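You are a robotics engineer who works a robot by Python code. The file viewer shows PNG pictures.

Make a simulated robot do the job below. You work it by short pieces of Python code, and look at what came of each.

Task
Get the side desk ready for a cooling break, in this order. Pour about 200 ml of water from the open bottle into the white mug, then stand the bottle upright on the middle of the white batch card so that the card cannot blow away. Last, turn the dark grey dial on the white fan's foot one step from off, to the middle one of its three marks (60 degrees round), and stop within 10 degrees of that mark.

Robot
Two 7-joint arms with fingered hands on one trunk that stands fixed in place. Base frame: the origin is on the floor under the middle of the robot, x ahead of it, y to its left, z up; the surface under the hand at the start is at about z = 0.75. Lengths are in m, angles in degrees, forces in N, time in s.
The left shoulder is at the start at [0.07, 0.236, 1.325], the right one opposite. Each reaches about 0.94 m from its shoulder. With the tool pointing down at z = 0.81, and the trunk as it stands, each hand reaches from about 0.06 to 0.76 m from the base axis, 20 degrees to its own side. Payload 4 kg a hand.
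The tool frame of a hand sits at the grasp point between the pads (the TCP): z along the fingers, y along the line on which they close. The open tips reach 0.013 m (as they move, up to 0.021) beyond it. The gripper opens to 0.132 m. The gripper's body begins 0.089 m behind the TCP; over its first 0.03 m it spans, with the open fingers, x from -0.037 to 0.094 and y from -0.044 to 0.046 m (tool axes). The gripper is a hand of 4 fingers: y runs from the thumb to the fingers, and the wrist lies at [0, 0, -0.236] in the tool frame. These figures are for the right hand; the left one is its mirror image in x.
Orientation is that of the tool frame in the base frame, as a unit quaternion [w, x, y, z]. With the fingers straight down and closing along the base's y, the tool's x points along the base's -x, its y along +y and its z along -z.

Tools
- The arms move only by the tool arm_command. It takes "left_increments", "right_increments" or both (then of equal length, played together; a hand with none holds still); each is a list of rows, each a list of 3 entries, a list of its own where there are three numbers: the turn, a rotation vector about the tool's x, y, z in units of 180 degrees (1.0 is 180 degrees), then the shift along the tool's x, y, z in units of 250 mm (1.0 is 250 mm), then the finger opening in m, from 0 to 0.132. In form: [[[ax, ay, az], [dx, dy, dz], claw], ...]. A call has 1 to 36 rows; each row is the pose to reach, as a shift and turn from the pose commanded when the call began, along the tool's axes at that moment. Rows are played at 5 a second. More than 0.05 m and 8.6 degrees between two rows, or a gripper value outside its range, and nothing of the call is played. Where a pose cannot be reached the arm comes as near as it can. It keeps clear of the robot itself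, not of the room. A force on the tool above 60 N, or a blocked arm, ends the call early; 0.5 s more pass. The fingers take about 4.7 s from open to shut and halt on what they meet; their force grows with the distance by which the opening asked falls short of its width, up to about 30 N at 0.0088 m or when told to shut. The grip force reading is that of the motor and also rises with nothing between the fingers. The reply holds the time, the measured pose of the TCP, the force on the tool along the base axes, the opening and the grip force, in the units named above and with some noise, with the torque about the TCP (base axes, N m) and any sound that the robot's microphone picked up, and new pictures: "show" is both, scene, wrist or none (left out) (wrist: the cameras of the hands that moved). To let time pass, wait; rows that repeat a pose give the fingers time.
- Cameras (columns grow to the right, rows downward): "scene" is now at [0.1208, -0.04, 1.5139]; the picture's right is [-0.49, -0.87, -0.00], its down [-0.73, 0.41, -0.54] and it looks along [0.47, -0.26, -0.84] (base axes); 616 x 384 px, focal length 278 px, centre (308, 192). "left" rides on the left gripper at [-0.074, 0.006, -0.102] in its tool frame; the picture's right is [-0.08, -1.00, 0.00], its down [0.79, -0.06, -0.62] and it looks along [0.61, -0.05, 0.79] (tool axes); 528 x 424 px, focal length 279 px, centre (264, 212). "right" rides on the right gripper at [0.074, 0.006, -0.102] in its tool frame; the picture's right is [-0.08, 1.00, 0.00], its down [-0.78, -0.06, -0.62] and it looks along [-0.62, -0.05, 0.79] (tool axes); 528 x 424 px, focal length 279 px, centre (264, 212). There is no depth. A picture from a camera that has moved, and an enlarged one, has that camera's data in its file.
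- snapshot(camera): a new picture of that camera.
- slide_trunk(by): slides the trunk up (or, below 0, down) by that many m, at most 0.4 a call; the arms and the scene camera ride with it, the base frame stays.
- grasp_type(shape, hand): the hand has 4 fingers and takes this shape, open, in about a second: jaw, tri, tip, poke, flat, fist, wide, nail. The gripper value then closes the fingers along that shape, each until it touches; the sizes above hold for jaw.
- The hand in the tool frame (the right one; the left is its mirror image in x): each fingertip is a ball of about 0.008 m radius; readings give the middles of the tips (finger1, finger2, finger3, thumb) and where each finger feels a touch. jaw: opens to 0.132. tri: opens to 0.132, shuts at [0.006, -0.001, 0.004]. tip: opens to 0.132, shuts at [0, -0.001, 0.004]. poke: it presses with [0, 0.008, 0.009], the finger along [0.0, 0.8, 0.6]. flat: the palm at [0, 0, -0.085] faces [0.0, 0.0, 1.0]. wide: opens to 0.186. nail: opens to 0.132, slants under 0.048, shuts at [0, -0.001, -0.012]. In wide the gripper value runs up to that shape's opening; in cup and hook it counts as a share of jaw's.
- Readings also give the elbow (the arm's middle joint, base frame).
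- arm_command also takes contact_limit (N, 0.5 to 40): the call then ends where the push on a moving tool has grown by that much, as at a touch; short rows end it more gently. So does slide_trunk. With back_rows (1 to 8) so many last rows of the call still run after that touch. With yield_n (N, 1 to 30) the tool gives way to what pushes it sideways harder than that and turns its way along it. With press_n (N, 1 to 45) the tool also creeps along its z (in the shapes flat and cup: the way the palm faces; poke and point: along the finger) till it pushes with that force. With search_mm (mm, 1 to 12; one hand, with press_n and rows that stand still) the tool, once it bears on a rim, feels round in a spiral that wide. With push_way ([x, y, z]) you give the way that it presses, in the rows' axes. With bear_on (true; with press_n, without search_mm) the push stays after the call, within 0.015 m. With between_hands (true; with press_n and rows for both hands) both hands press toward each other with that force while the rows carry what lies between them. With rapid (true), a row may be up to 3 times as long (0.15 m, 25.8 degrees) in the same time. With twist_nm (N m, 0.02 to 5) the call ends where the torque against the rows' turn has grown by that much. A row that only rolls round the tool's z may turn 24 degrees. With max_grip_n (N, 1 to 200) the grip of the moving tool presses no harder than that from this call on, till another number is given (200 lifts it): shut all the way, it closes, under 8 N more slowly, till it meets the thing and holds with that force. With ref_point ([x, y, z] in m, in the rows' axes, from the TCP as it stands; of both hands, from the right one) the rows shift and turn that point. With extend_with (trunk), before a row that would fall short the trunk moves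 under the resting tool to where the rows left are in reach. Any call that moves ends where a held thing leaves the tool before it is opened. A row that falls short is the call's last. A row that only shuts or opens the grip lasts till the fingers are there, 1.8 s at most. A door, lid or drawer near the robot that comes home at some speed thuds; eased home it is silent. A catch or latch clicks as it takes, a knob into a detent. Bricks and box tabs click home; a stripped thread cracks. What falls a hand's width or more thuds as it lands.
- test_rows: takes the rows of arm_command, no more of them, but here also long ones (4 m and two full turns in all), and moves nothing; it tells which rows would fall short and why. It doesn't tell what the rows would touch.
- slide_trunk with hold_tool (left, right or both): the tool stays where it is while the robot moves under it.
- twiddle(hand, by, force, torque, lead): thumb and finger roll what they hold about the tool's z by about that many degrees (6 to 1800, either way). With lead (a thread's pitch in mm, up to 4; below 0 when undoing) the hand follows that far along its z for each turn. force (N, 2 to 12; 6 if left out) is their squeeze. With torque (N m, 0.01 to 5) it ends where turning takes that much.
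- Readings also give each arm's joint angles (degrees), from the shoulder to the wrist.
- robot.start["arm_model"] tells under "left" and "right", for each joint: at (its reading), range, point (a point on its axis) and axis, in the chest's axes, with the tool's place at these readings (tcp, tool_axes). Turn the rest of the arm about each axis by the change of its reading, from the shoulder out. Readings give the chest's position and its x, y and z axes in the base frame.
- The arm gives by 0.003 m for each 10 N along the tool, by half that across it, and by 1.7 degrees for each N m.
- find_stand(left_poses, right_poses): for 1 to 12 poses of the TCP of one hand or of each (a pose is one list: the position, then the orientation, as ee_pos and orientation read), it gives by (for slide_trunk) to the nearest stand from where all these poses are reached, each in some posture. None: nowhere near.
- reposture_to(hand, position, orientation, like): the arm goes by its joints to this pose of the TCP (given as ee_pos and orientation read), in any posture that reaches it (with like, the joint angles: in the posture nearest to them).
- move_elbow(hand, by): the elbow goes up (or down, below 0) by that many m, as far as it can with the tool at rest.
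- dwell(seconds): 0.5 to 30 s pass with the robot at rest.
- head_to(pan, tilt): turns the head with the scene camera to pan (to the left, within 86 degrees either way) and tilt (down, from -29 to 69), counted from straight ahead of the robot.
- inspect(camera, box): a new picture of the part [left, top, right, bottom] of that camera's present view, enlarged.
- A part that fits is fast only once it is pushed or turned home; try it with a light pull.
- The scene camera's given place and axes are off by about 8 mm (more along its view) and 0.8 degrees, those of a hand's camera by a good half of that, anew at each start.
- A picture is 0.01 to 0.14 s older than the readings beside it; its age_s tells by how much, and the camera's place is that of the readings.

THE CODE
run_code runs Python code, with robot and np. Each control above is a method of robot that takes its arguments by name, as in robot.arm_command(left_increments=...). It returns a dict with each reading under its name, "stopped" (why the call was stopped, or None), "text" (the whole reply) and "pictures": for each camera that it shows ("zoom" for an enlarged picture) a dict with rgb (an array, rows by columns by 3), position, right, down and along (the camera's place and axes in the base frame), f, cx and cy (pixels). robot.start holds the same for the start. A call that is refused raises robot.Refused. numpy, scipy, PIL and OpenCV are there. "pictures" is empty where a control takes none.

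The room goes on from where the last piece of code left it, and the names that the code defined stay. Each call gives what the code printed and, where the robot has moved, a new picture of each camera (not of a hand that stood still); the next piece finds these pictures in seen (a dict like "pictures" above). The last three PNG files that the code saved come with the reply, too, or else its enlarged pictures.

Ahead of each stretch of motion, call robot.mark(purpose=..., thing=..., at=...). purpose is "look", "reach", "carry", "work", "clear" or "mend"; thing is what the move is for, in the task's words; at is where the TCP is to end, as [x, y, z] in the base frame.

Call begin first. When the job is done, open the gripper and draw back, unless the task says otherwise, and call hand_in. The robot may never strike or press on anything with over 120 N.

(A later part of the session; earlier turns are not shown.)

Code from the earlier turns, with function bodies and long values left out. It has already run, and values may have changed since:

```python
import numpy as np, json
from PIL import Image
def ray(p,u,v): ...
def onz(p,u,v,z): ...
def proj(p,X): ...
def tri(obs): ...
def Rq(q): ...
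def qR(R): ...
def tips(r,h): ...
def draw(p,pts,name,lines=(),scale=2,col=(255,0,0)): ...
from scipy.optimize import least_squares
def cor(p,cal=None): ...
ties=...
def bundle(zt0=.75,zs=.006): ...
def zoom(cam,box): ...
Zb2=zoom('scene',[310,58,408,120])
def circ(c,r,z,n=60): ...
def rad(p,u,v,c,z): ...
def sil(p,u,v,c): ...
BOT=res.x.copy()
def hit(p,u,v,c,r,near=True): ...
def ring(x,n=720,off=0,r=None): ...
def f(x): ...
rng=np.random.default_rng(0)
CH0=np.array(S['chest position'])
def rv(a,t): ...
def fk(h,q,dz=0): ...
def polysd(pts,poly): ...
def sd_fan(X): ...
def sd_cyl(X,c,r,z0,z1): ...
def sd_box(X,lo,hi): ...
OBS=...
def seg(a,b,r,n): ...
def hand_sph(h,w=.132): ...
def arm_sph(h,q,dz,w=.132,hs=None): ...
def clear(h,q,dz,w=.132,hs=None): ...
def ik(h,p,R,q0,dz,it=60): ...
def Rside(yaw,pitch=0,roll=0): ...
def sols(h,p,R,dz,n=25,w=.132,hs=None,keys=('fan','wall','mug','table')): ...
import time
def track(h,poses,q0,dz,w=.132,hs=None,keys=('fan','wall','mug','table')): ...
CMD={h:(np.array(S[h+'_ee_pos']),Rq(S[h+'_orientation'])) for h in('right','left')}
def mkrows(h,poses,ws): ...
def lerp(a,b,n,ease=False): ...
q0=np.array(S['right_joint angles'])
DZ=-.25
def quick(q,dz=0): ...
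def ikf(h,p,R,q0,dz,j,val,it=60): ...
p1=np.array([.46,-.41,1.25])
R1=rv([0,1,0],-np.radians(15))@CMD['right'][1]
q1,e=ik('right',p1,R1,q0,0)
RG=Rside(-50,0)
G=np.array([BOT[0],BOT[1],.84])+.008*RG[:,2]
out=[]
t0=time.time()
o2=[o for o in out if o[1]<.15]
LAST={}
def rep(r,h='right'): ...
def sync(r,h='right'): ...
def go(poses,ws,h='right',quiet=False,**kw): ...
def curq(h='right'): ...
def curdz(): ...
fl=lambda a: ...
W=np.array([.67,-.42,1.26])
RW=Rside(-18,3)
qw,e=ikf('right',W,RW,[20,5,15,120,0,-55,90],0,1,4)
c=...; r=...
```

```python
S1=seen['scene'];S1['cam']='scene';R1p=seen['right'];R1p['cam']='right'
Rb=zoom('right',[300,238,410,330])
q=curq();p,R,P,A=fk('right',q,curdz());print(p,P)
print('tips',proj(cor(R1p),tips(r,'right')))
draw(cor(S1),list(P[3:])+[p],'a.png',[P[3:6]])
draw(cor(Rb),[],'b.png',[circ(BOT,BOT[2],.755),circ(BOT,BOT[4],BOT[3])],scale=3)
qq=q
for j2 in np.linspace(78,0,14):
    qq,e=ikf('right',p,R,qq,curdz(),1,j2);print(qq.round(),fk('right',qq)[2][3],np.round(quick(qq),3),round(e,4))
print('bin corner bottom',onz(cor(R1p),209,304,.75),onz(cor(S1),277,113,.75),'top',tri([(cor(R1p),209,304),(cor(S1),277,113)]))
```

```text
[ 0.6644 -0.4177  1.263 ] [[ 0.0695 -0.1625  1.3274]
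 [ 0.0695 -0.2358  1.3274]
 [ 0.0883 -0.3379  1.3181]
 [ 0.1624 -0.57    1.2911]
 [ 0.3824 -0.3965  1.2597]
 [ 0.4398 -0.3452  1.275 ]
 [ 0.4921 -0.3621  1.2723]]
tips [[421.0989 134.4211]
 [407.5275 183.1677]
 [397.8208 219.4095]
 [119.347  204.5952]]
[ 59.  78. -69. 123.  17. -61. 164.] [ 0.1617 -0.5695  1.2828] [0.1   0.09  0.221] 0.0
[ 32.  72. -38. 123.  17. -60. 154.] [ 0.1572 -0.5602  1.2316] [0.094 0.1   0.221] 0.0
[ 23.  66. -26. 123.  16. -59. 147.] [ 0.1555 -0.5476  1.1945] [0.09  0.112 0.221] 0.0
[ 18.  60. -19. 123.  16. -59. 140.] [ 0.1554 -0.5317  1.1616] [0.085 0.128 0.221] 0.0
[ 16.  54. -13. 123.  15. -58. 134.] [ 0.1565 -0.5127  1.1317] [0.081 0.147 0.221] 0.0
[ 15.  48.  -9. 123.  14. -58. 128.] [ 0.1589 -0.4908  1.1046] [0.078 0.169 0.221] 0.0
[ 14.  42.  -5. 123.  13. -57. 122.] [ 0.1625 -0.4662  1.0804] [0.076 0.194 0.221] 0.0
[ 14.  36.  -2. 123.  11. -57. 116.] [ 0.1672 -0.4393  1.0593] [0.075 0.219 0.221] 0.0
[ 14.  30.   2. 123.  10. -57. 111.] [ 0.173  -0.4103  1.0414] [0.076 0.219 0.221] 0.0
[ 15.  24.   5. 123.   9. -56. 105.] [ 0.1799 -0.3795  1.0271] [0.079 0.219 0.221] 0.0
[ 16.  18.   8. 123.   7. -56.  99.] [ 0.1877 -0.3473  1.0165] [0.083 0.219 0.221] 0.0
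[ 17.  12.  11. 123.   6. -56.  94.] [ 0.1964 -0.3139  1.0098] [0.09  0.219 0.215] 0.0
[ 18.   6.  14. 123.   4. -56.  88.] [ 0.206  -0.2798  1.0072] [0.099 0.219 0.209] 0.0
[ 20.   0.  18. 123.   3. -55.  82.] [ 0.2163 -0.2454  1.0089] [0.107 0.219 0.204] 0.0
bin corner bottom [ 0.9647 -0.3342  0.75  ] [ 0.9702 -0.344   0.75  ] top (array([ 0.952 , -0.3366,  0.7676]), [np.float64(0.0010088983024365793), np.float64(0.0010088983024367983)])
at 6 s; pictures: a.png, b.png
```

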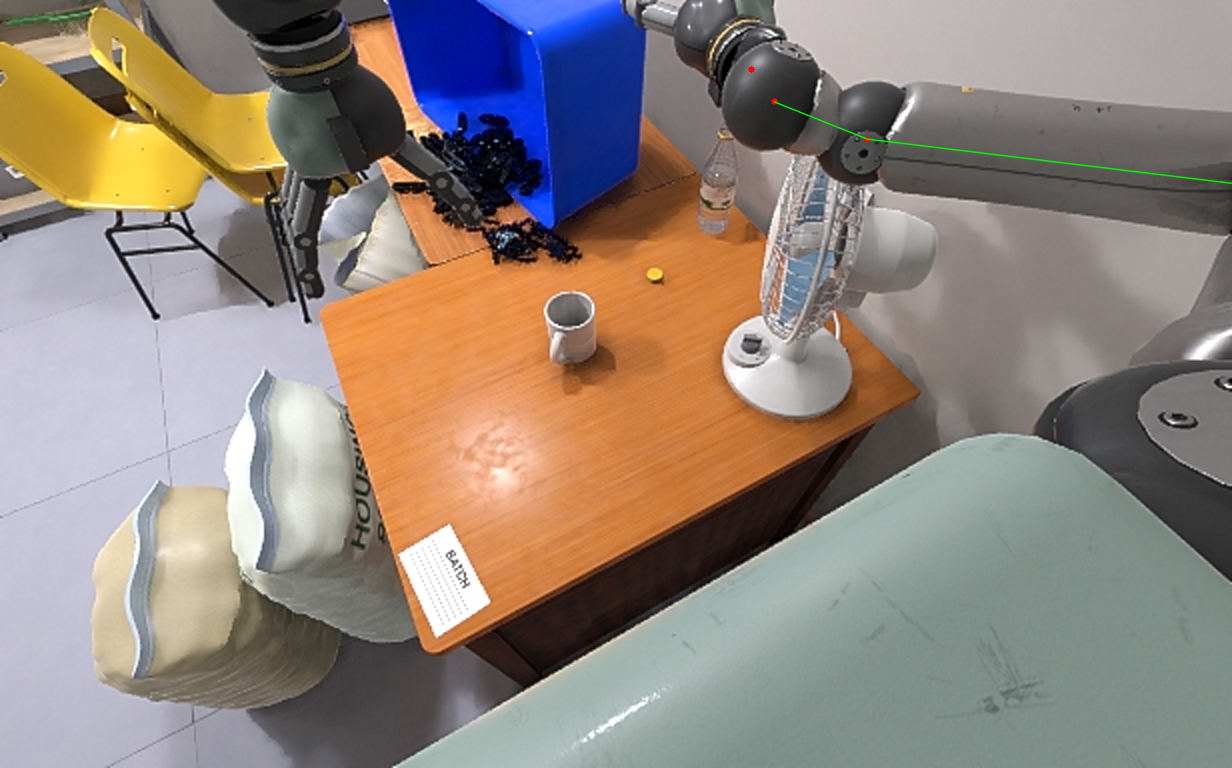

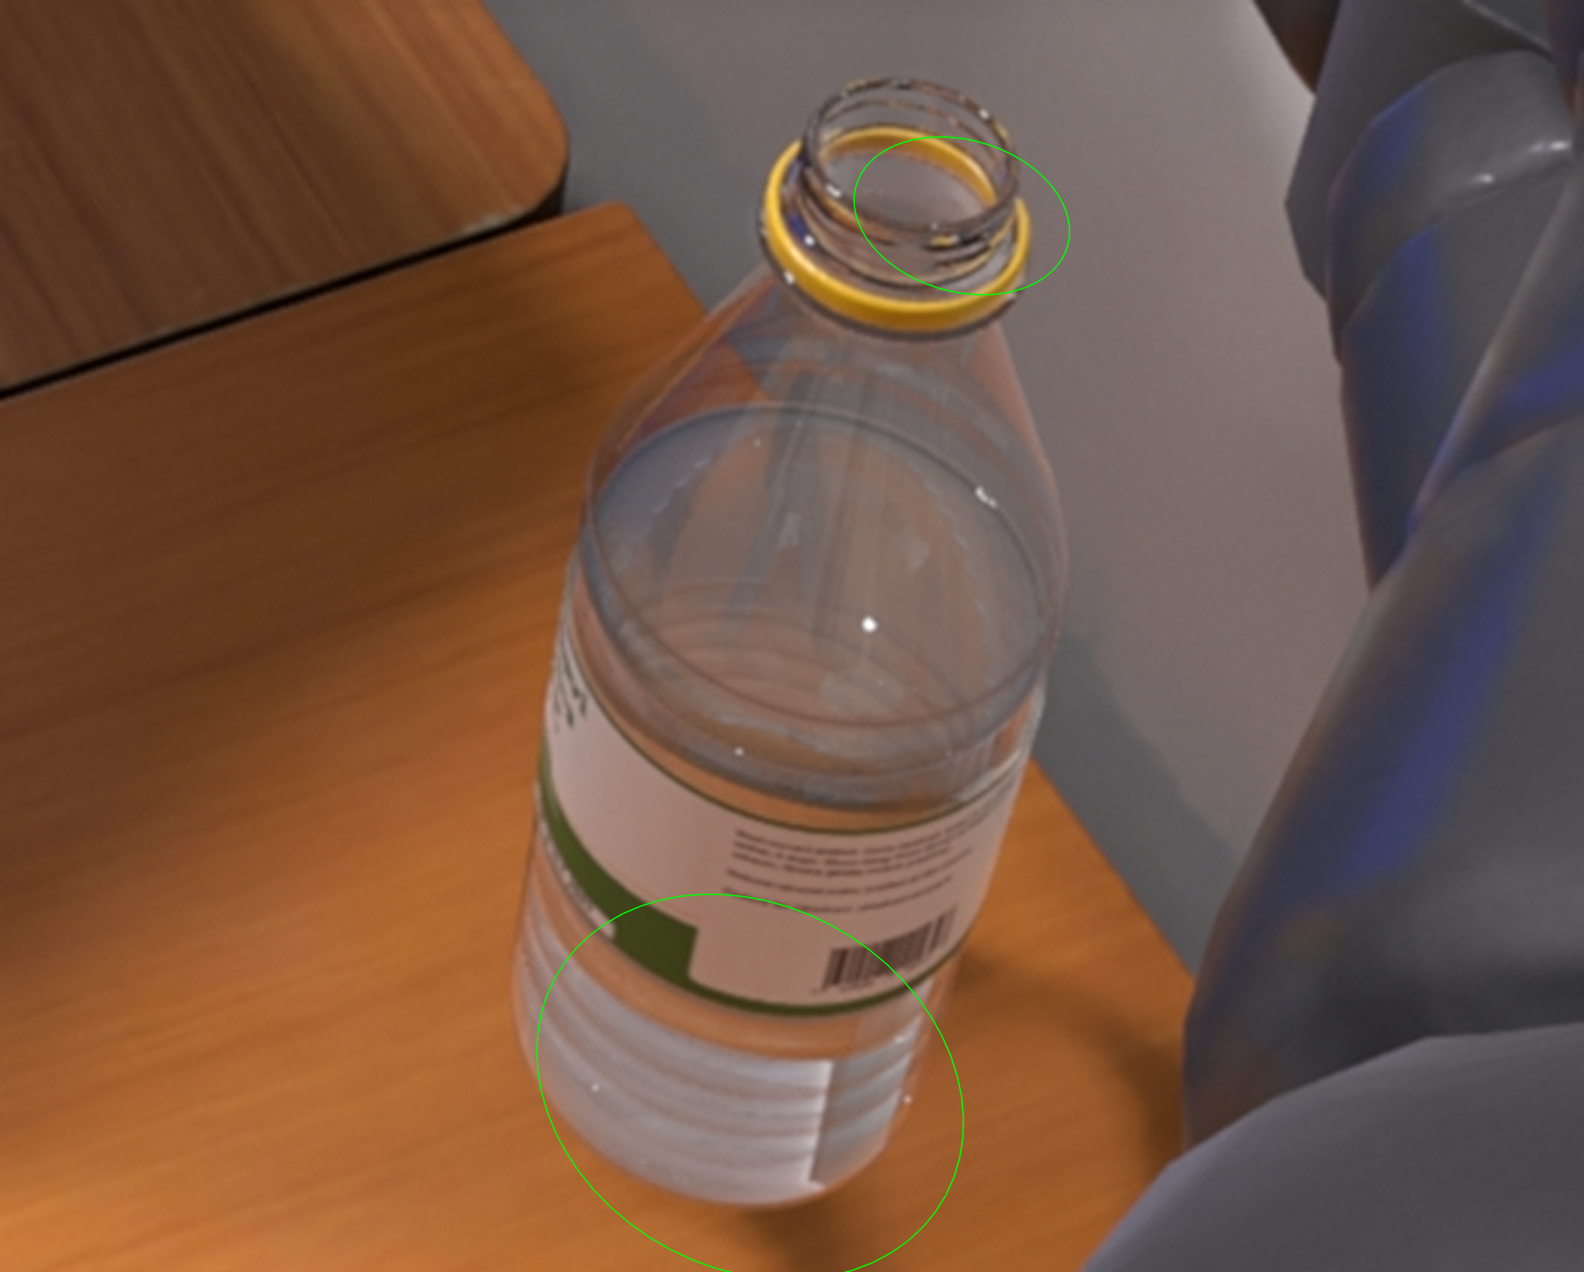

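```python
ties+=[([(Zb2,765/3,519/3,2),(Rb,620/3,202/3,2)],True),([(Zb2,1022/3,88/3,1),(Rb,910/3,155/3,1)],False),([(Zb2,874/3,790/3,1),(Rb,698/3,929/3,1)],False),([(Zb2,1046/3,760/3,1),(Rb,955/3,905/3,1)],False)]
ZT,XT=bundle();print(XT)
def fitbot():
    pb=cor(Zb2);pr=cor(Rb)
    def f(x):
        c=x[:2];ro,h,rm,rb=x[2:]
        r=[sil(pb,u/3,v/3,c)[0]-ro for u,v in[(778,570),(752,760),(1101,610),(1062,790)]]
        r+=[sil(pr,u/3,v/3,c)[0]-ro for u,v in[(548,700),(535,790),(1028,760),(985,890)]]
        r+=[rad(pb,u/3,v/3,c,ZT+.004)-rb for u,v in[(880,1086),(790,1067),(970,1063)]]
        r+=[rad(pr,u/3,v/3,c,ZT+.004)-rb for u,v in[(750,1205),(620,1168),(860,1168)]]
        r+=[(rad(pb,u/3,v/3,c,h)-rm) for u,v in[(955,88),(1022,48),(1090,90),(1025,127)]]
        r+=[(rad(pr,u/3,v/3,c,h)-rm) for u,v in[(803,140),(895,76),(1018,170),(925,238)]]
        return np.array(r)*1000
    res=least_squares(f,[.82,-.62,.032,.97,.013,.03]);print(res.x,res.fun.round(1));return res.x
BOT=fitbot()
r=robot.move_elbow(hand='right',by=-.29);rep(r);print(r['text'][:300])
```

```text
scene [-0.0012  0.0017 -0.0018] [ 0.9363 -1.0656 -0.7915]
right [-0.0004  0.0034 -0.0058] [-0.2644  0.2906  0.1384]
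left [-0.0001 -0.0008 -0.0031] [ 0.2839  0.2393 -0.0827]
zt 0.7492371984836054 cost 7.470313178401422 108 1.5223374960856673
[[ 0.4665  0.1245  0.7492]
 [ 0.4745  0.0484  0.7492]
 [ 0.3476  0.0353  0.7493]
 [ 0.3395  0.1114  0.7493]
 [ 0.5031 -0.465   0.7868]
 [ 0.4859 -0.4861  0.7863]
 [ 0.4951 -0.5106  0.7873]
 [ 0.5077 -0.4943  0.8147]
 [ 0.7406 -0.4427  0.774 ]
 [ 0.9808 -0.7023  0.7492]
 [ 0.8263 -0.6278  0.9624]
 [ 0.8049 -0.6032  0.8293]
 [ 0.7947 -0.6379  0.8307]]
[ 0.8255 -0.6279  0.0325  0.9629  0.0128  0.031 ] [-0.2 -0.3  0.5 -0.  -0.1 -0.5  0.4  0.2  0.   0.6 -0.2 -0.2 -0.3 -0.
 -0.2 -0.  -0.4  0.   0.6  0.6 -0.7  0.3]
t 8.9 stopped None pos [0.6701, -0.419, 1.2599] q [16.8, 13.0, 10.8, 123.3, 5.5, -55.9, 94.7] F [0.6, -0.1, 0.1] M [0.01, -0.02, 0.01] w 0.1184 grip 0.1 elbow [0.1962, -0.3217, 1.0107] chest [0.005, -0.001, 1.3255]
t: 8.9
left_ee_pos: [0.5588, -0.0378, 1.1701]
left_orientation: [-0.001, 0.0, 1.0, 0.001]
left_force: [-0.3, -0.1, -0.4]
left_moment: [0.0, 0.04, 0.01]
left_width: 0.1318
left_gripper_force: 0.2
left_shape: jaw
left_fingertips: [[-0.0226, 0.0738, 0.0051], [0.0003, 0.0743, 0.0053], [0.0232, 0.074, 0.
at 9 s; pictures: scene, right
```

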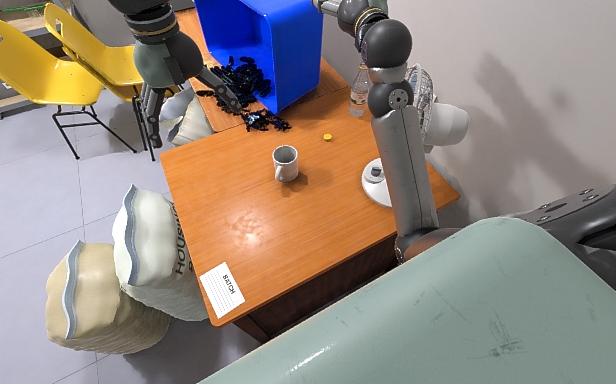

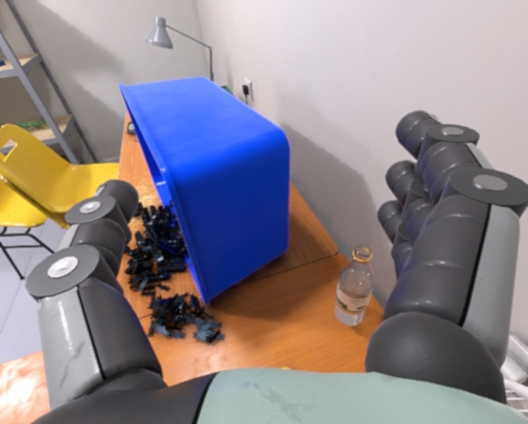

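```python
def arm_sph(h,q,dz,w=.132,hs=None):
    p,R,P,A=fk(h,q,dz)
    L=seg(P[1],P[3],.055,8)+seg(P[3],P[4],.043,8)+seg(P[4],P[5],.043,3)
    HP,Hr_=hs or hand_sph(h,w)
    return np.vstack([[a for a,_ in L],p+HP@R.T]),np.concatenate([[b for _,b in L],Hr_])
RG=Rside(-50,0);G=np.array([BOT[0],BOT[1],.838])+.008*RG[:,2];DZ=-.27
PRE=G-.06*RG[:,2]+[0,0,.035];HI=PRE-[0,0,DZ]
sm=lambda s:s*s*(3-2*s)
pc=CMD['right'][0];V=np.array([.72,-.47,1.225])
pa=lerp(CMD['right'],(V,Rside(-44,0)),8,True);pb_=lerp(pa[-1],(HI,RG),8,True)
t=track('right',pa+pb_,curq(),0,.118,keys=list(OBS));print(t[0][7].round(),t[0][-1].round(),t[1])
print([clear('right',t[0][-1],d,.118)['fan'] for d in np.linspace(0,DZ,8)])
t2=track('right',lerp((PRE,RG),(G,RG),5),t[0][-1],DZ,.118,keys=list(OBS));print(t2[0][-1].round(),t2[1])
tt=robot.test_rows(right_increments=mkrows('right',pa+pb_+lerp((HI,RG),(G-[0,0,DZ],RG),4),.12))['text'];print(tt)
if tt.startswith('every'):
    r=go(pa,.12);print(clear('right',curq(),curdz(),.118))
```

```text
[ 31.  10.  -9.  97.  57. -33.  68.] [ 41.  14.  -2.  61.  44. -17.  90.] {'fan': (0.05, 11, 15), 'table': (0.234, 7, 0), 'wall': (0.075, 33, 15), 'mug': (0.246, 15, 15), 'base': (0.198, 12, 15), 'cap': (0.335, 40, 15), 'bin': (0.073, 38, 15)}
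[(0.05, 11), (0.042, 11), (0.038, 11), (0.039, 11), (0.045, 11), (0.057, 11), (0.072, 12), (0.092, 12)]
[54. 15. -0. 32. 37. -3. 99.] {'fan': (0.063, 11, 4), 'table': (0.023, 7, 0), 'wall': (0.029, 33, 4), 'mug': (0.053, 15, 0), 'base': (0.064, 13, 3), 'cap': (0.039, 49, 4), 'bin': (0.034, 38, 4)}
every row is in reach
right fingertips at the last pose, as now bent (base frame): [[0.783, -0.683, 1.132], [0.783, -0.683, 1.109], [0.783, -0.683, 1.086], [0.887, -0.593, 1.109]]
t 10.8 stopped None pos [0.7199, -0.4706, 1.2253] q [30.4, 9.5, -8.1, 98.2, 56.9, -32.5, 67.4] F [-0.1, -0.4, 0.4] M [0.02, -0.01, 0.02] w 0.1184 grip 0.0 elbow [0.2715, -0.2884, 1.0431] chest [0.0045, -0.0009, 1.3254]
{'fan': (0.117, 11), 'table': (0.244, 7), 'wall': (0.188, 23), 'mug': (0.306, 13), 'base': (0.258, 7), 'cap': (0.431, 39), 'bin': (0.156, 38)}
at 11 s; pictures: scene, right
```

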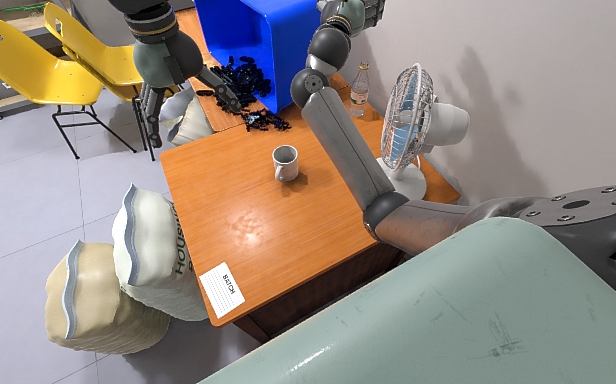

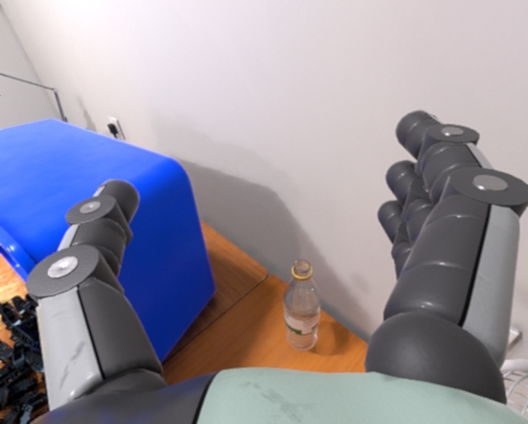

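```python
Rb2=zoom('right',[240,252,370,357])
draw(cor(Rb2),[],'a.png',[circ(BOT,BOT[5],.753),circ(BOT,BOT[4],BOT[3])],scale=2)
DZ=-.26
PRE=G-.055*RG[:,2]+[0,0,.04];HI=PRE-[0,0,DZ]
pb_=lerp(CMD['right'],(HI,RG),9,True)
t=track('right',pb_,curq(),0,.118,keys=list(OBS));print(t[0][-1].round(),t[1])
t2=track('right',lerp((PRE,RG),(G,RG),5),t[0][-1],DZ,.118,keys=list(OBS));print(t2[0][-1].round(),t2[1])
tt=robot.test_rows(right_increments=mkrows('right',pb_+lerp((HI,RG),(G-[0,0,DZ]+.004*RG[:,2],RG),4),.12))['text'];print(tt)
print(clear('left',curq('left'),DZ))
if tt.startswith('every'):
    r=go(pb_,.12)
    cc=[clear('right',curq(),d,.118) for d in np.linspace(0,DZ,8)];print([c['fan'] for c in cc],cc[-1])
    if not r['stopped'] and min(c['fan'][0] for c in cc)>.025:
        r=robot.slide_trunk(by=DZ);rep(r);sync(r)
```

```text
[ 41.  14.  -1.  59.  43. -16.  90.] {'fan': (0.05, 11, 8), 'table': (0.245, 7, 0), 'wall': (0.071, 33, 8), 'mug': (0.243, 15, 8), 'base': (0.197, 12, 8), 'cap': (0.331, 40, 8), 'bin': (0.07, 38, 8)}
[54. 15.  1. 29. 37. -0. 99.] {'fan': (0.06, 11, 4), 'table': (0.035, 7, 0), 'wall': (0.029, 33, 4), 'mug': (0.054, 15, 0), 'base': (0.069, 13, 3), 'cap': (0.039, 49, 4), 'bin': (0.034, 38, 4)}
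every row is in reach
right fingertips at the last pose, as now bent (base frame): [[0.785, -0.686, 1.122], [0.785, -0.686, 1.099], [0.785, -0.686, 1.076], [0.89, -0.596, 1.099]]
{'fan': (0.319, 38), 'table': (0.149, 38), 'wall': (0.595, 38), 'mug': (0.132, 38), 'base': (0.345, 38), 'cap': (0.382, 38), 'bin': (0.319, 51)}
t 13.2 stopped None pos [0.7965, -0.5928, 1.1381] q [40.4, 13.6, -0.5, 61.4, 42.6, -16.2, 89.6] F [-0.3, 0.1, -0.4] M [0.0, 0.01, 0.0] w 0.1184 grip 0.0 elbow [0.3132, -0.3159, 1.0901] chest [0.0053, -0.0023, 1.3258]
[(0.049, 11), (0.04, 11), (0.037, 11), (0.038, 11), (0.043, 11), (0.053, 12), (0.067, 12), (0.085, 12)] {'fan': (0.085, 12), 'table': (0.024, 7), 'wall': (0.071, 23), 'mug': (0.055, 15), 'base': (0.078, 12), 'cap': (0.075, 40), 'bin': (0.074, 38)}
t 17.1 stopped None pos [0.7967, -0.5923, 0.8776] q [40.5, 13.8, -0.8, 61.2, 42.7, -16.3, 89.9] F [-0.2, 0.3, 0.8] M [0.02, -0.02, 0.0] w 0.1184 grip 0.1 elbow [0.313, -0.317, 0.8287] chest [0.0039, -0.0008, 1.0662]
at 17 s; pictures: scene, right, left, a.png
```

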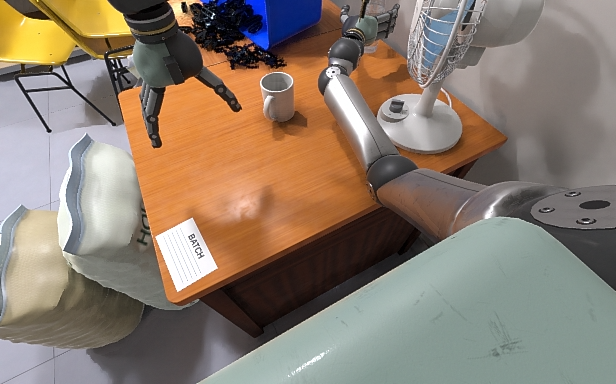

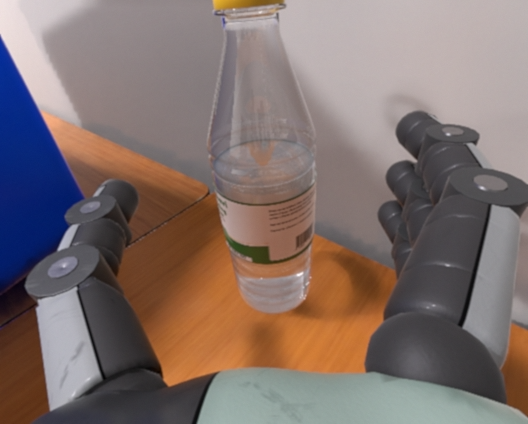

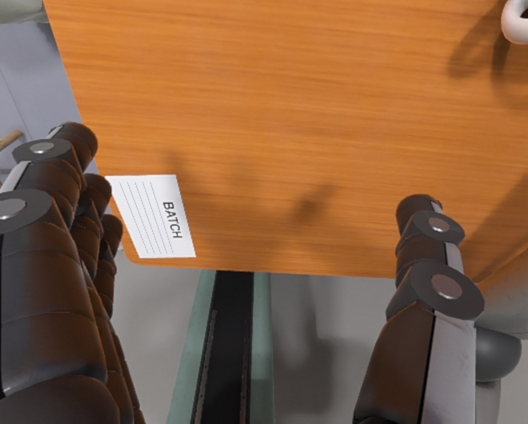

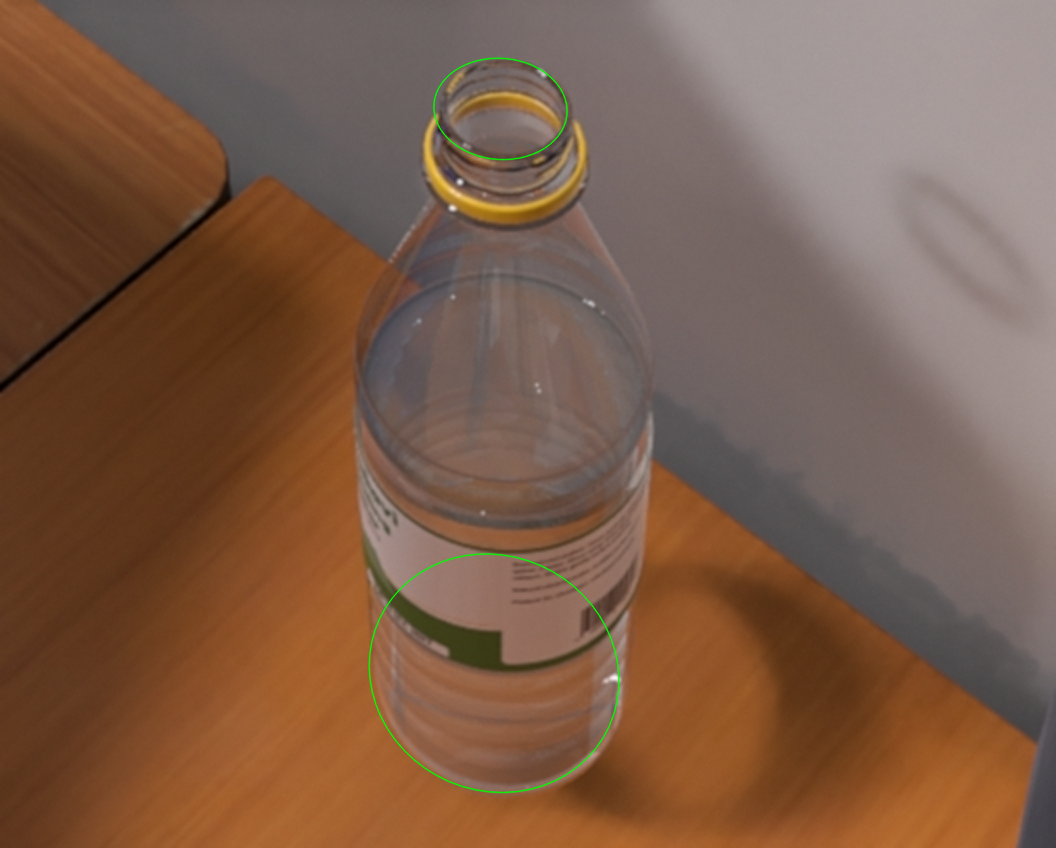

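```python
S2=seen['scene'];S2['cam']='scene';R2=seen['right'];R2['cam']='right';L2=seen['left'];L2['cam']='left'
Zd2=zoom('scene',[370,85,434,125]);Zf2=zoom('scene',[360,0,560,160]);Zm3=zoom('scene',[235,68,325,126]);Zc2=zoom('scene',[140,210,240,300]);Lc2=zoom('left',[95,165,215,265])
Rb3=zoom('right',[150,125,385,318])
draw(cor(R2),[],'a.png',[circ(BOT,BOT[5],.753),circ(BOT,BOT[2],.86)],scale=3)
draw(cor(Zd2),[],'b.png',scale=2)
Image.fromarray(np.hstack([np.pad(Zc2['rgb'],((0,40),(0,0),(0,0))),Lc2['rgb']])).save('c.png')
```

```text
at 17 s; pictures: a.png, b.png, c.png
```

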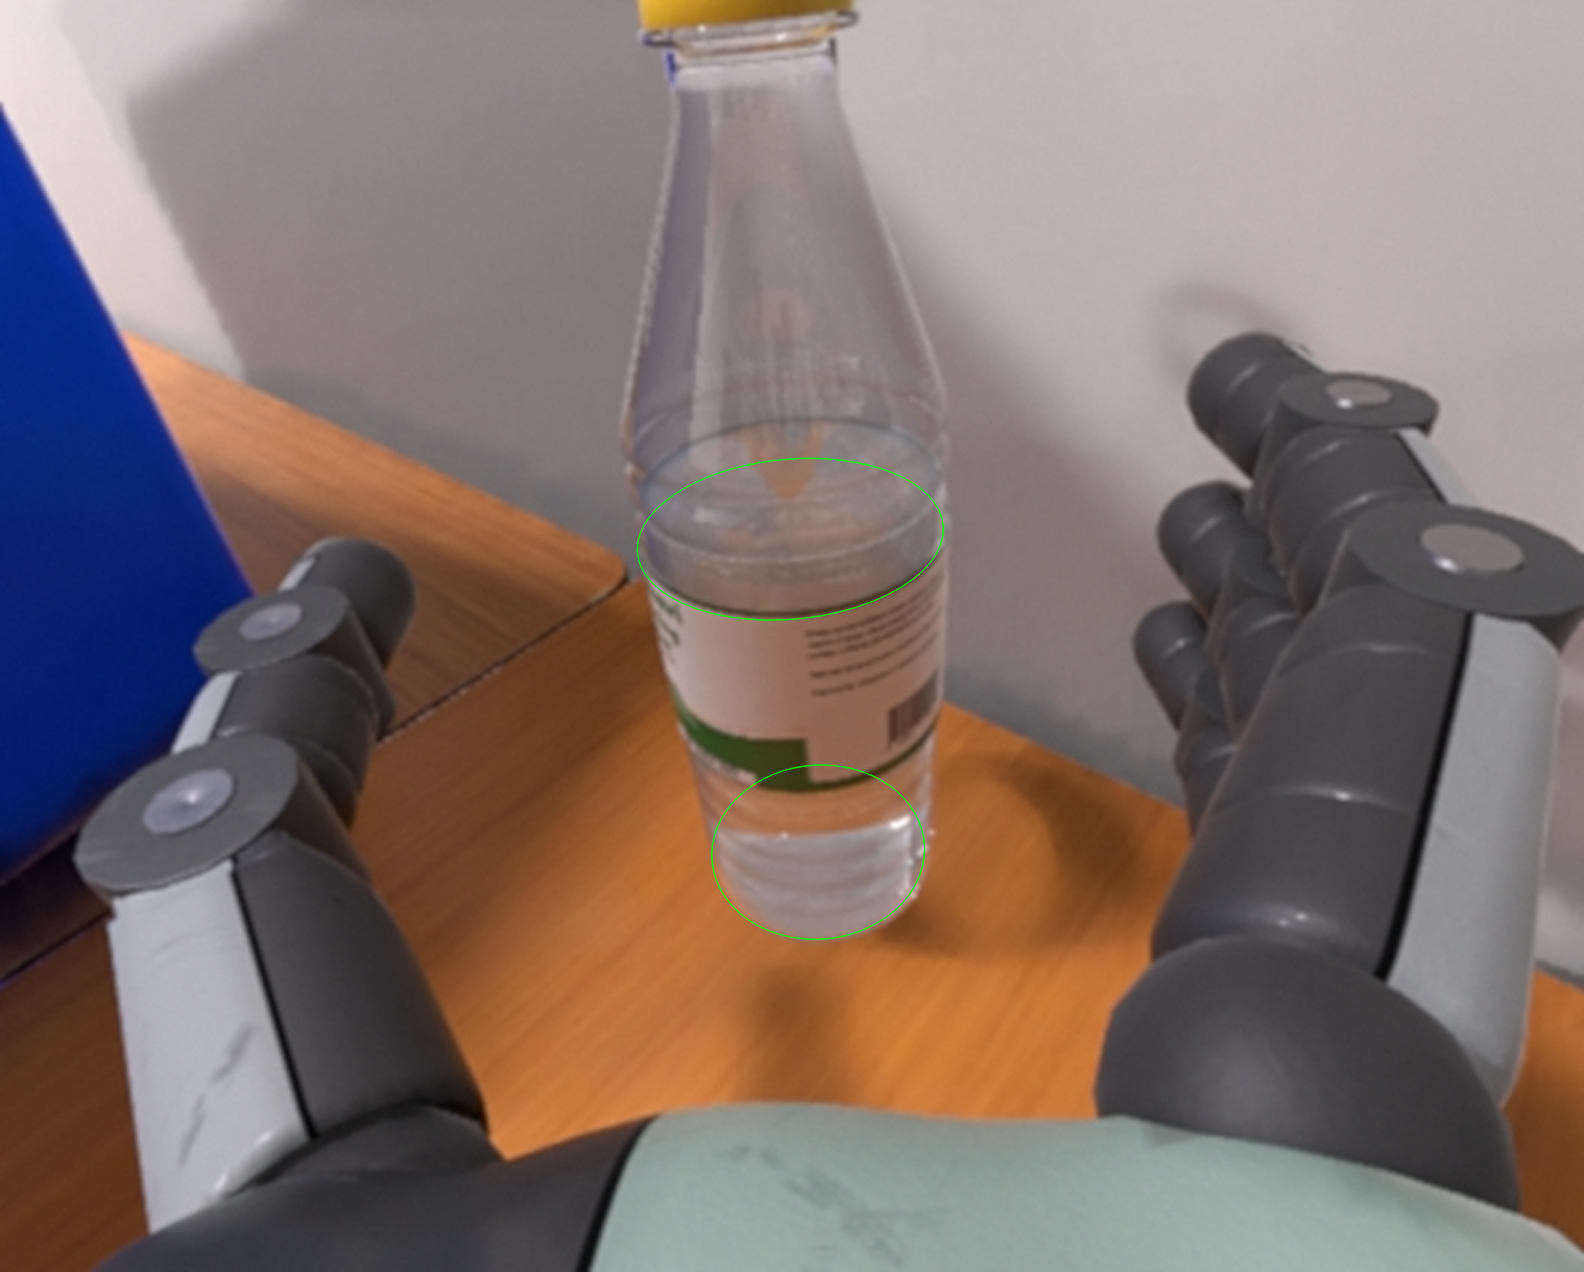

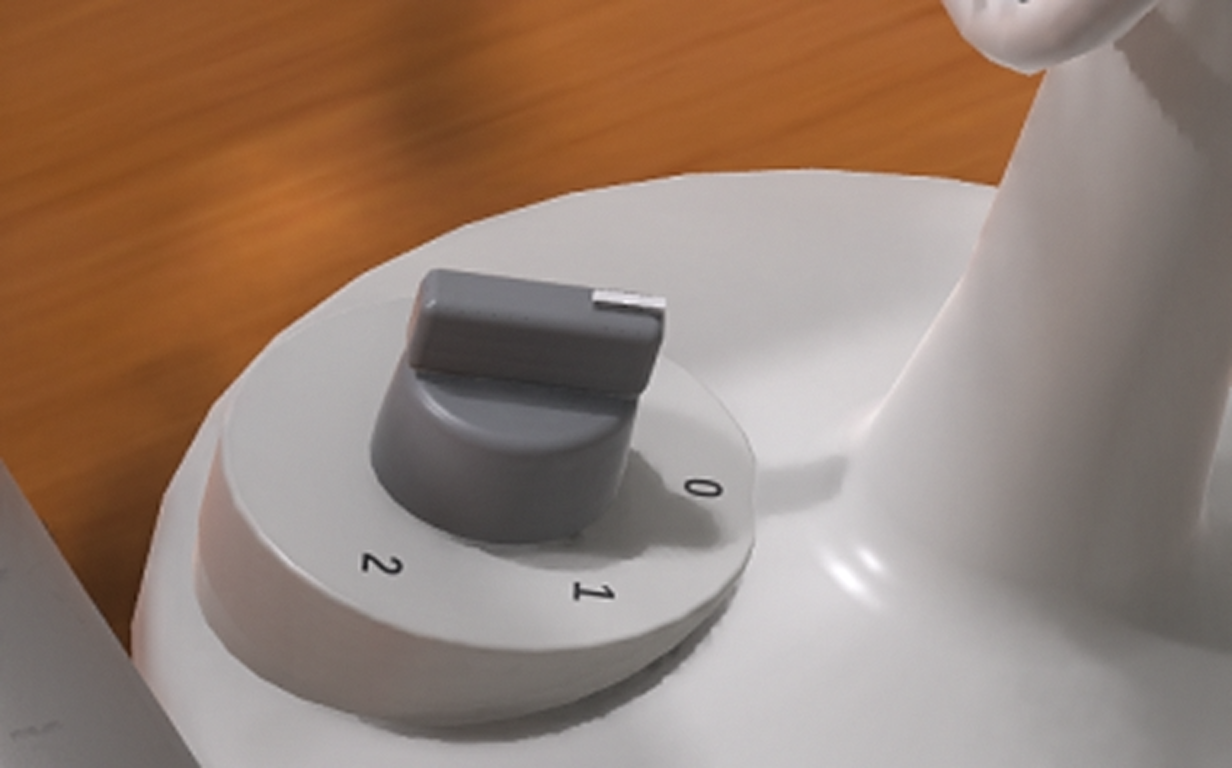

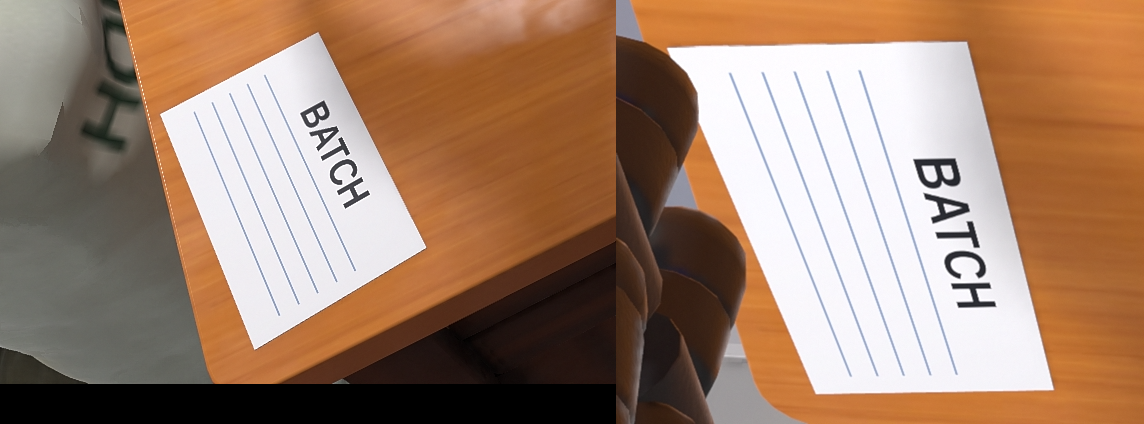

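```python
for i,(a,b) in enumerate(zip([(160,114),(318,32),(426,247),(254,350)],[(667-616,48),(967-616,41),(1054-616,389),(816-616,394)])):
    ties[i][0].extend([(Zc2,*a,2.5),(Lc2,*b,2.5)])
ties[4][0].append((Zd2,381/2,564/2,4));ties[5][0].append((Zd2,594/2,592/2,4));ties[6][0].append((Zd2,703/2,488/2,4));ties[7][0].append((Zd2,594/2,294/2,4))
ties[11][0].extend([(R2,806/3,738/3,.7),(Rb2,501/2,631/2,2.5)]);ties[10][0].append((Rb2,505/2,114/2,2.5));ties[9][0].append((Rb2,268/2,176/2,2.5))
ZT,XT=bundle();print(XT)
BOT=fitbot()
p=cor(R2)
prof=[(668,60),(672,110),(655,230),(635,350),(622,430),(650,590),(672,700),(835,50),(848,110),(885,230),(925,340),(948,410),(947,580),(940,700)]
for u,v in prof: print((u,v),np.round(sil(p,u/3,v/3,BOT),4))
print('water near',hit(p,785/3,563/3,BOT,.032),'far',hit(p,790/3,420/3,BOT,.032,False),'label top',hit(p,790/3,612/3,BOT,.0325),hit(p,800/3,792/3,BOT,.0325))
print('water Rb2',hit(cor(Rb2),500/2,520/2,BOT,.032),hit(cor(Rb2),505/2,274/2,BOT,.032,False))
CARD=XT[:4].mean(0);print(CARD)
```

```text
scene [-0.0033  0.0022 -0.001 ] [ 1.023  -1.0318 -0.5038]
right [-0.0011  0.0031 -0.0062] [-0.3565  0.4318  0.4179]
left [ 0.002   0.0002 -0.0038] [ 0.4372 -0.026  -0.2215]
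zt 0.7528591940474237 cost 20.720001144591286 140 1.7875101334806005
[[ 0.4685  0.1253  0.753 ]
 [ 0.4764  0.0493  0.7527]
 [ 0.3499  0.0364  0.7528]
 [ 0.3419  0.1123  0.753 ]
 [ 0.5037 -0.4638  0.7867]
 [ 0.4865 -0.4848  0.7861]
 [ 0.4954 -0.5094  0.7874]
 [ 0.5081 -0.4931  0.815 ]
 [ 0.7404 -0.442   0.7754]
 [ 0.9757 -0.7001  0.7529]
 [ 0.8225 -0.6254  0.9651]
 [ 0.8018 -0.601   0.8324]
 [ 0.7915 -0.6353  0.8338]]
[ 0.822  -0.6255  0.0323  0.9655  0.0127  0.0308] [-0.1 -0.1  0.5 -0.1 -0.2 -0.4  0.3  0.1 -0.   0.6 -0.3 -0.1 -0.1 -0.1
 -0.4 -0.  -0.2  0.1  0.5  0.5 -0.6  0.2]
(668, 60) [0.0125 0.9441]
(672, 110) [0.013  0.9379]
(655, 230) [0.0185 0.9218]
(635, 350) [0.0253 0.9034]
(622, 430) [0.0304 0.8898]
(650, 590) [0.0318 0.8544]
(672, 700) [0.0323 0.8234]
(835, 50) [0.0122 0.9434]
(848, 110) [0.0138 0.9357]
(885, 230) [0.0193 0.9186]
(925, 340) [0.0262 0.9006]
(948, 410) [0.0306 0.8879]
(947, 580) [0.0318 0.8503]
(940, 700) [0.0315 0.8158]
water near [ 0.8022 -0.6004  0.8747] far [ 0.8425 -0.6501  0.8719] label top [ 0.8018 -0.6001  0.8647] [ 0.8031 -0.5991  0.817 ]
water Rb2 [ 0.8021 -0.6004  0.8764] [ 0.8419 -0.6506  0.8725]
[0.4092 0.0808 0.7529]
at 17 s; pictures: none, as the robot has not moved
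```

```python
BXY=np.array([.823,-.626]);G=np.array([*BXY,.84])+.008*RG[:,2]
robot.mark(purpose='reach',thing='open bottle',at=fl(G))
P=lerp(CMD['right'],(G,RG),7,True)+[(G,RG)]*4
r=go(P,list(np.linspace(.118,.095,7))+[.089,.083,.078,.074])
print(r['text'])
if not r['stopped']:
    r=go([(G,RG)]*4,[.062,.05,.05,.05],max_grip_n=15);print(r['text'])
```

```text
t 20.9 stopped None pos [0.8283, -0.6333, 0.8388] q [51.1, 14.8, 1.6, 35.9, 37.0, -3.0, 97.6] F [-0.1, -0.4, 0.1] M [0.0, 0.0, 0.0] w 0.0743 grip 0.1 elbow [0.3502, -0.3253, 0.8768] chest [0.0043, -0.001, 1.0661]
t: 20.9
left_ee_pos: [0.5608, -0.0375, 0.9109]
left_orientation: [-0.001, 0.0, 1.0, 0.0]
left_force: [0.8, 0.1, 0.8]
left_mean force: [-0.23, 0.05, -0.14]
left_moment: [-0.01, 0.02, 0.01]
left_width: 0.1318
left_gripper_force: 0.1
left_shape: jaw
left_fingertips: [[-0.0226, 0.0738, 0.0051], [0.0003, 0.0743, 0.0053], [0.0232, 0.074, 0.0048], [0.0002, -0.0753, 0.004]]
left_joint angles: [121.2, -2.2, -110.9, 72.2, -79.2, 36.2, -108.0]
left_elbow: [0.3736, 0.1961, 1.2359]
right_ee_pos: [0.8283, -0.6333, 0.8388]
right_orientation: [0.299, 0.641, -0.298, 0.641]
right_force: [-0.1, -0.4, 0.1]
right_mean force: [-0.05, -0.05, -0.19]
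right_moment: [0.0, 0.0, 0.0]
right_width: 0.0743
right_gripper_force: 0.1
right_shape: jaw
right_fingertips: [[0.023, 0.0446, 0.0046], [-0.0005, 0.0447, 0.005], [-0.0231, 0.045, 0.0045], [0.0004, -0.0453, 0.0042]]
right_joint angles: [51.1, 14.8, 1.6, 35.9, 37.0, -3.0, 97.6]
right_elbow: [0.3502, -0.3253, 0.8768]
right joints allow a turn about the tool's z of: [210.0, -360.0]
trunk travel left (down, up): [-0.545, 0.395]
chest position: [0.0043, -0.001, 1.0661]
chest axes: [[1.0, 0.0, -0.0044], [0.0, 1.0, 0.0015], [0.0044, -0.0015, 1.0]]
head pan, tilt: [-29.2, 57.0]
t 23.2 stopped None pos [0.8283, -0.6332, 0.8387] q [51.1, 14.8, 1.6, 35.9, 37.0, -3.0, 97.6] F [0.6, 0.4, 0.1] M [0.01, -0.01, 0.01] w 0.0534 grip 10.6 elbow [0.3502, -0.3253, 0.8768] chest [0.0043, -0.0009, 1.0661]
t: 23.2
left_ee_pos: [0.5605, -0.0376, 0.9111]
left_orientation: [-0.001, 0.0, 1.0, 0.0]
left_force: [0.2, 0.5, 0.6]
left_mean force: [0.05, -0.16, 0.08]
left_moment: [0.01, 0.0, -0.01]
left_width: 0.1318
left_gripper_force: 0.1
left_shape: jaw
left_fingertips: [[-0.0226, 0.0738, 0.0051], [0.0003, 0.0743, 0.0053], [0.0232, 0.074, 0.0048], [0.0002, -0.0753, 0.004]]
left_joint angles: [121.3, -2.2, -110.9, 72.3, -79.3, 36.2, -108.0]
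left_elbow: [0.3736, 0.1961, 1.2359]
right_ee_pos: [0.8283, -0.6332, 0.8387]
right_orientation: [0.299, 0.641, -0.298, 0.641]
right_force: [0.6, 0.4, 0.1]
right_mean force: [0.16, 0.0, -0.06]
right_moment: [0.01, -0.01, 0.01]
right_width: 0.0534
right_gripper_force: 10.6
right_shape: jaw
right_fingertips: [[0.0236, 0.036, 0.0056], [-0.0008, 0.0357, 0.0049], [-0.0232, 0.035, 0.0053], [-0.0005, -0.0357, 0.0027]]
right_touch: [[0.0233, 0.0292, 0.0057], [-0.0001, 0.0297, 0.0062], [-0.0231, 0.0299, 0.0051], [-0.0004, -0.0299, -0.0022]]
right_joint angles: [51.1, 14.8, 1.6, 35.9, 37.0, -3.0, 97.6]
right_elbow: [0.3502, -0.3253, 0.8768]
right joints allow a turn about the tool's z of: [210.0, -360.0]
trunk travel left (down, up): [-0.545, 0.395]
chest position: [0.0043, -0.0009, 1.0661]
chest axes: [[1.0, 0.0, -0.0044], [0.0, 1.0, 0.0014], [0.0044, -0.0014, 1.0]]
head pan, tilt: [-29.2, 57.0]
at 23 s; pictures: scene, right
```

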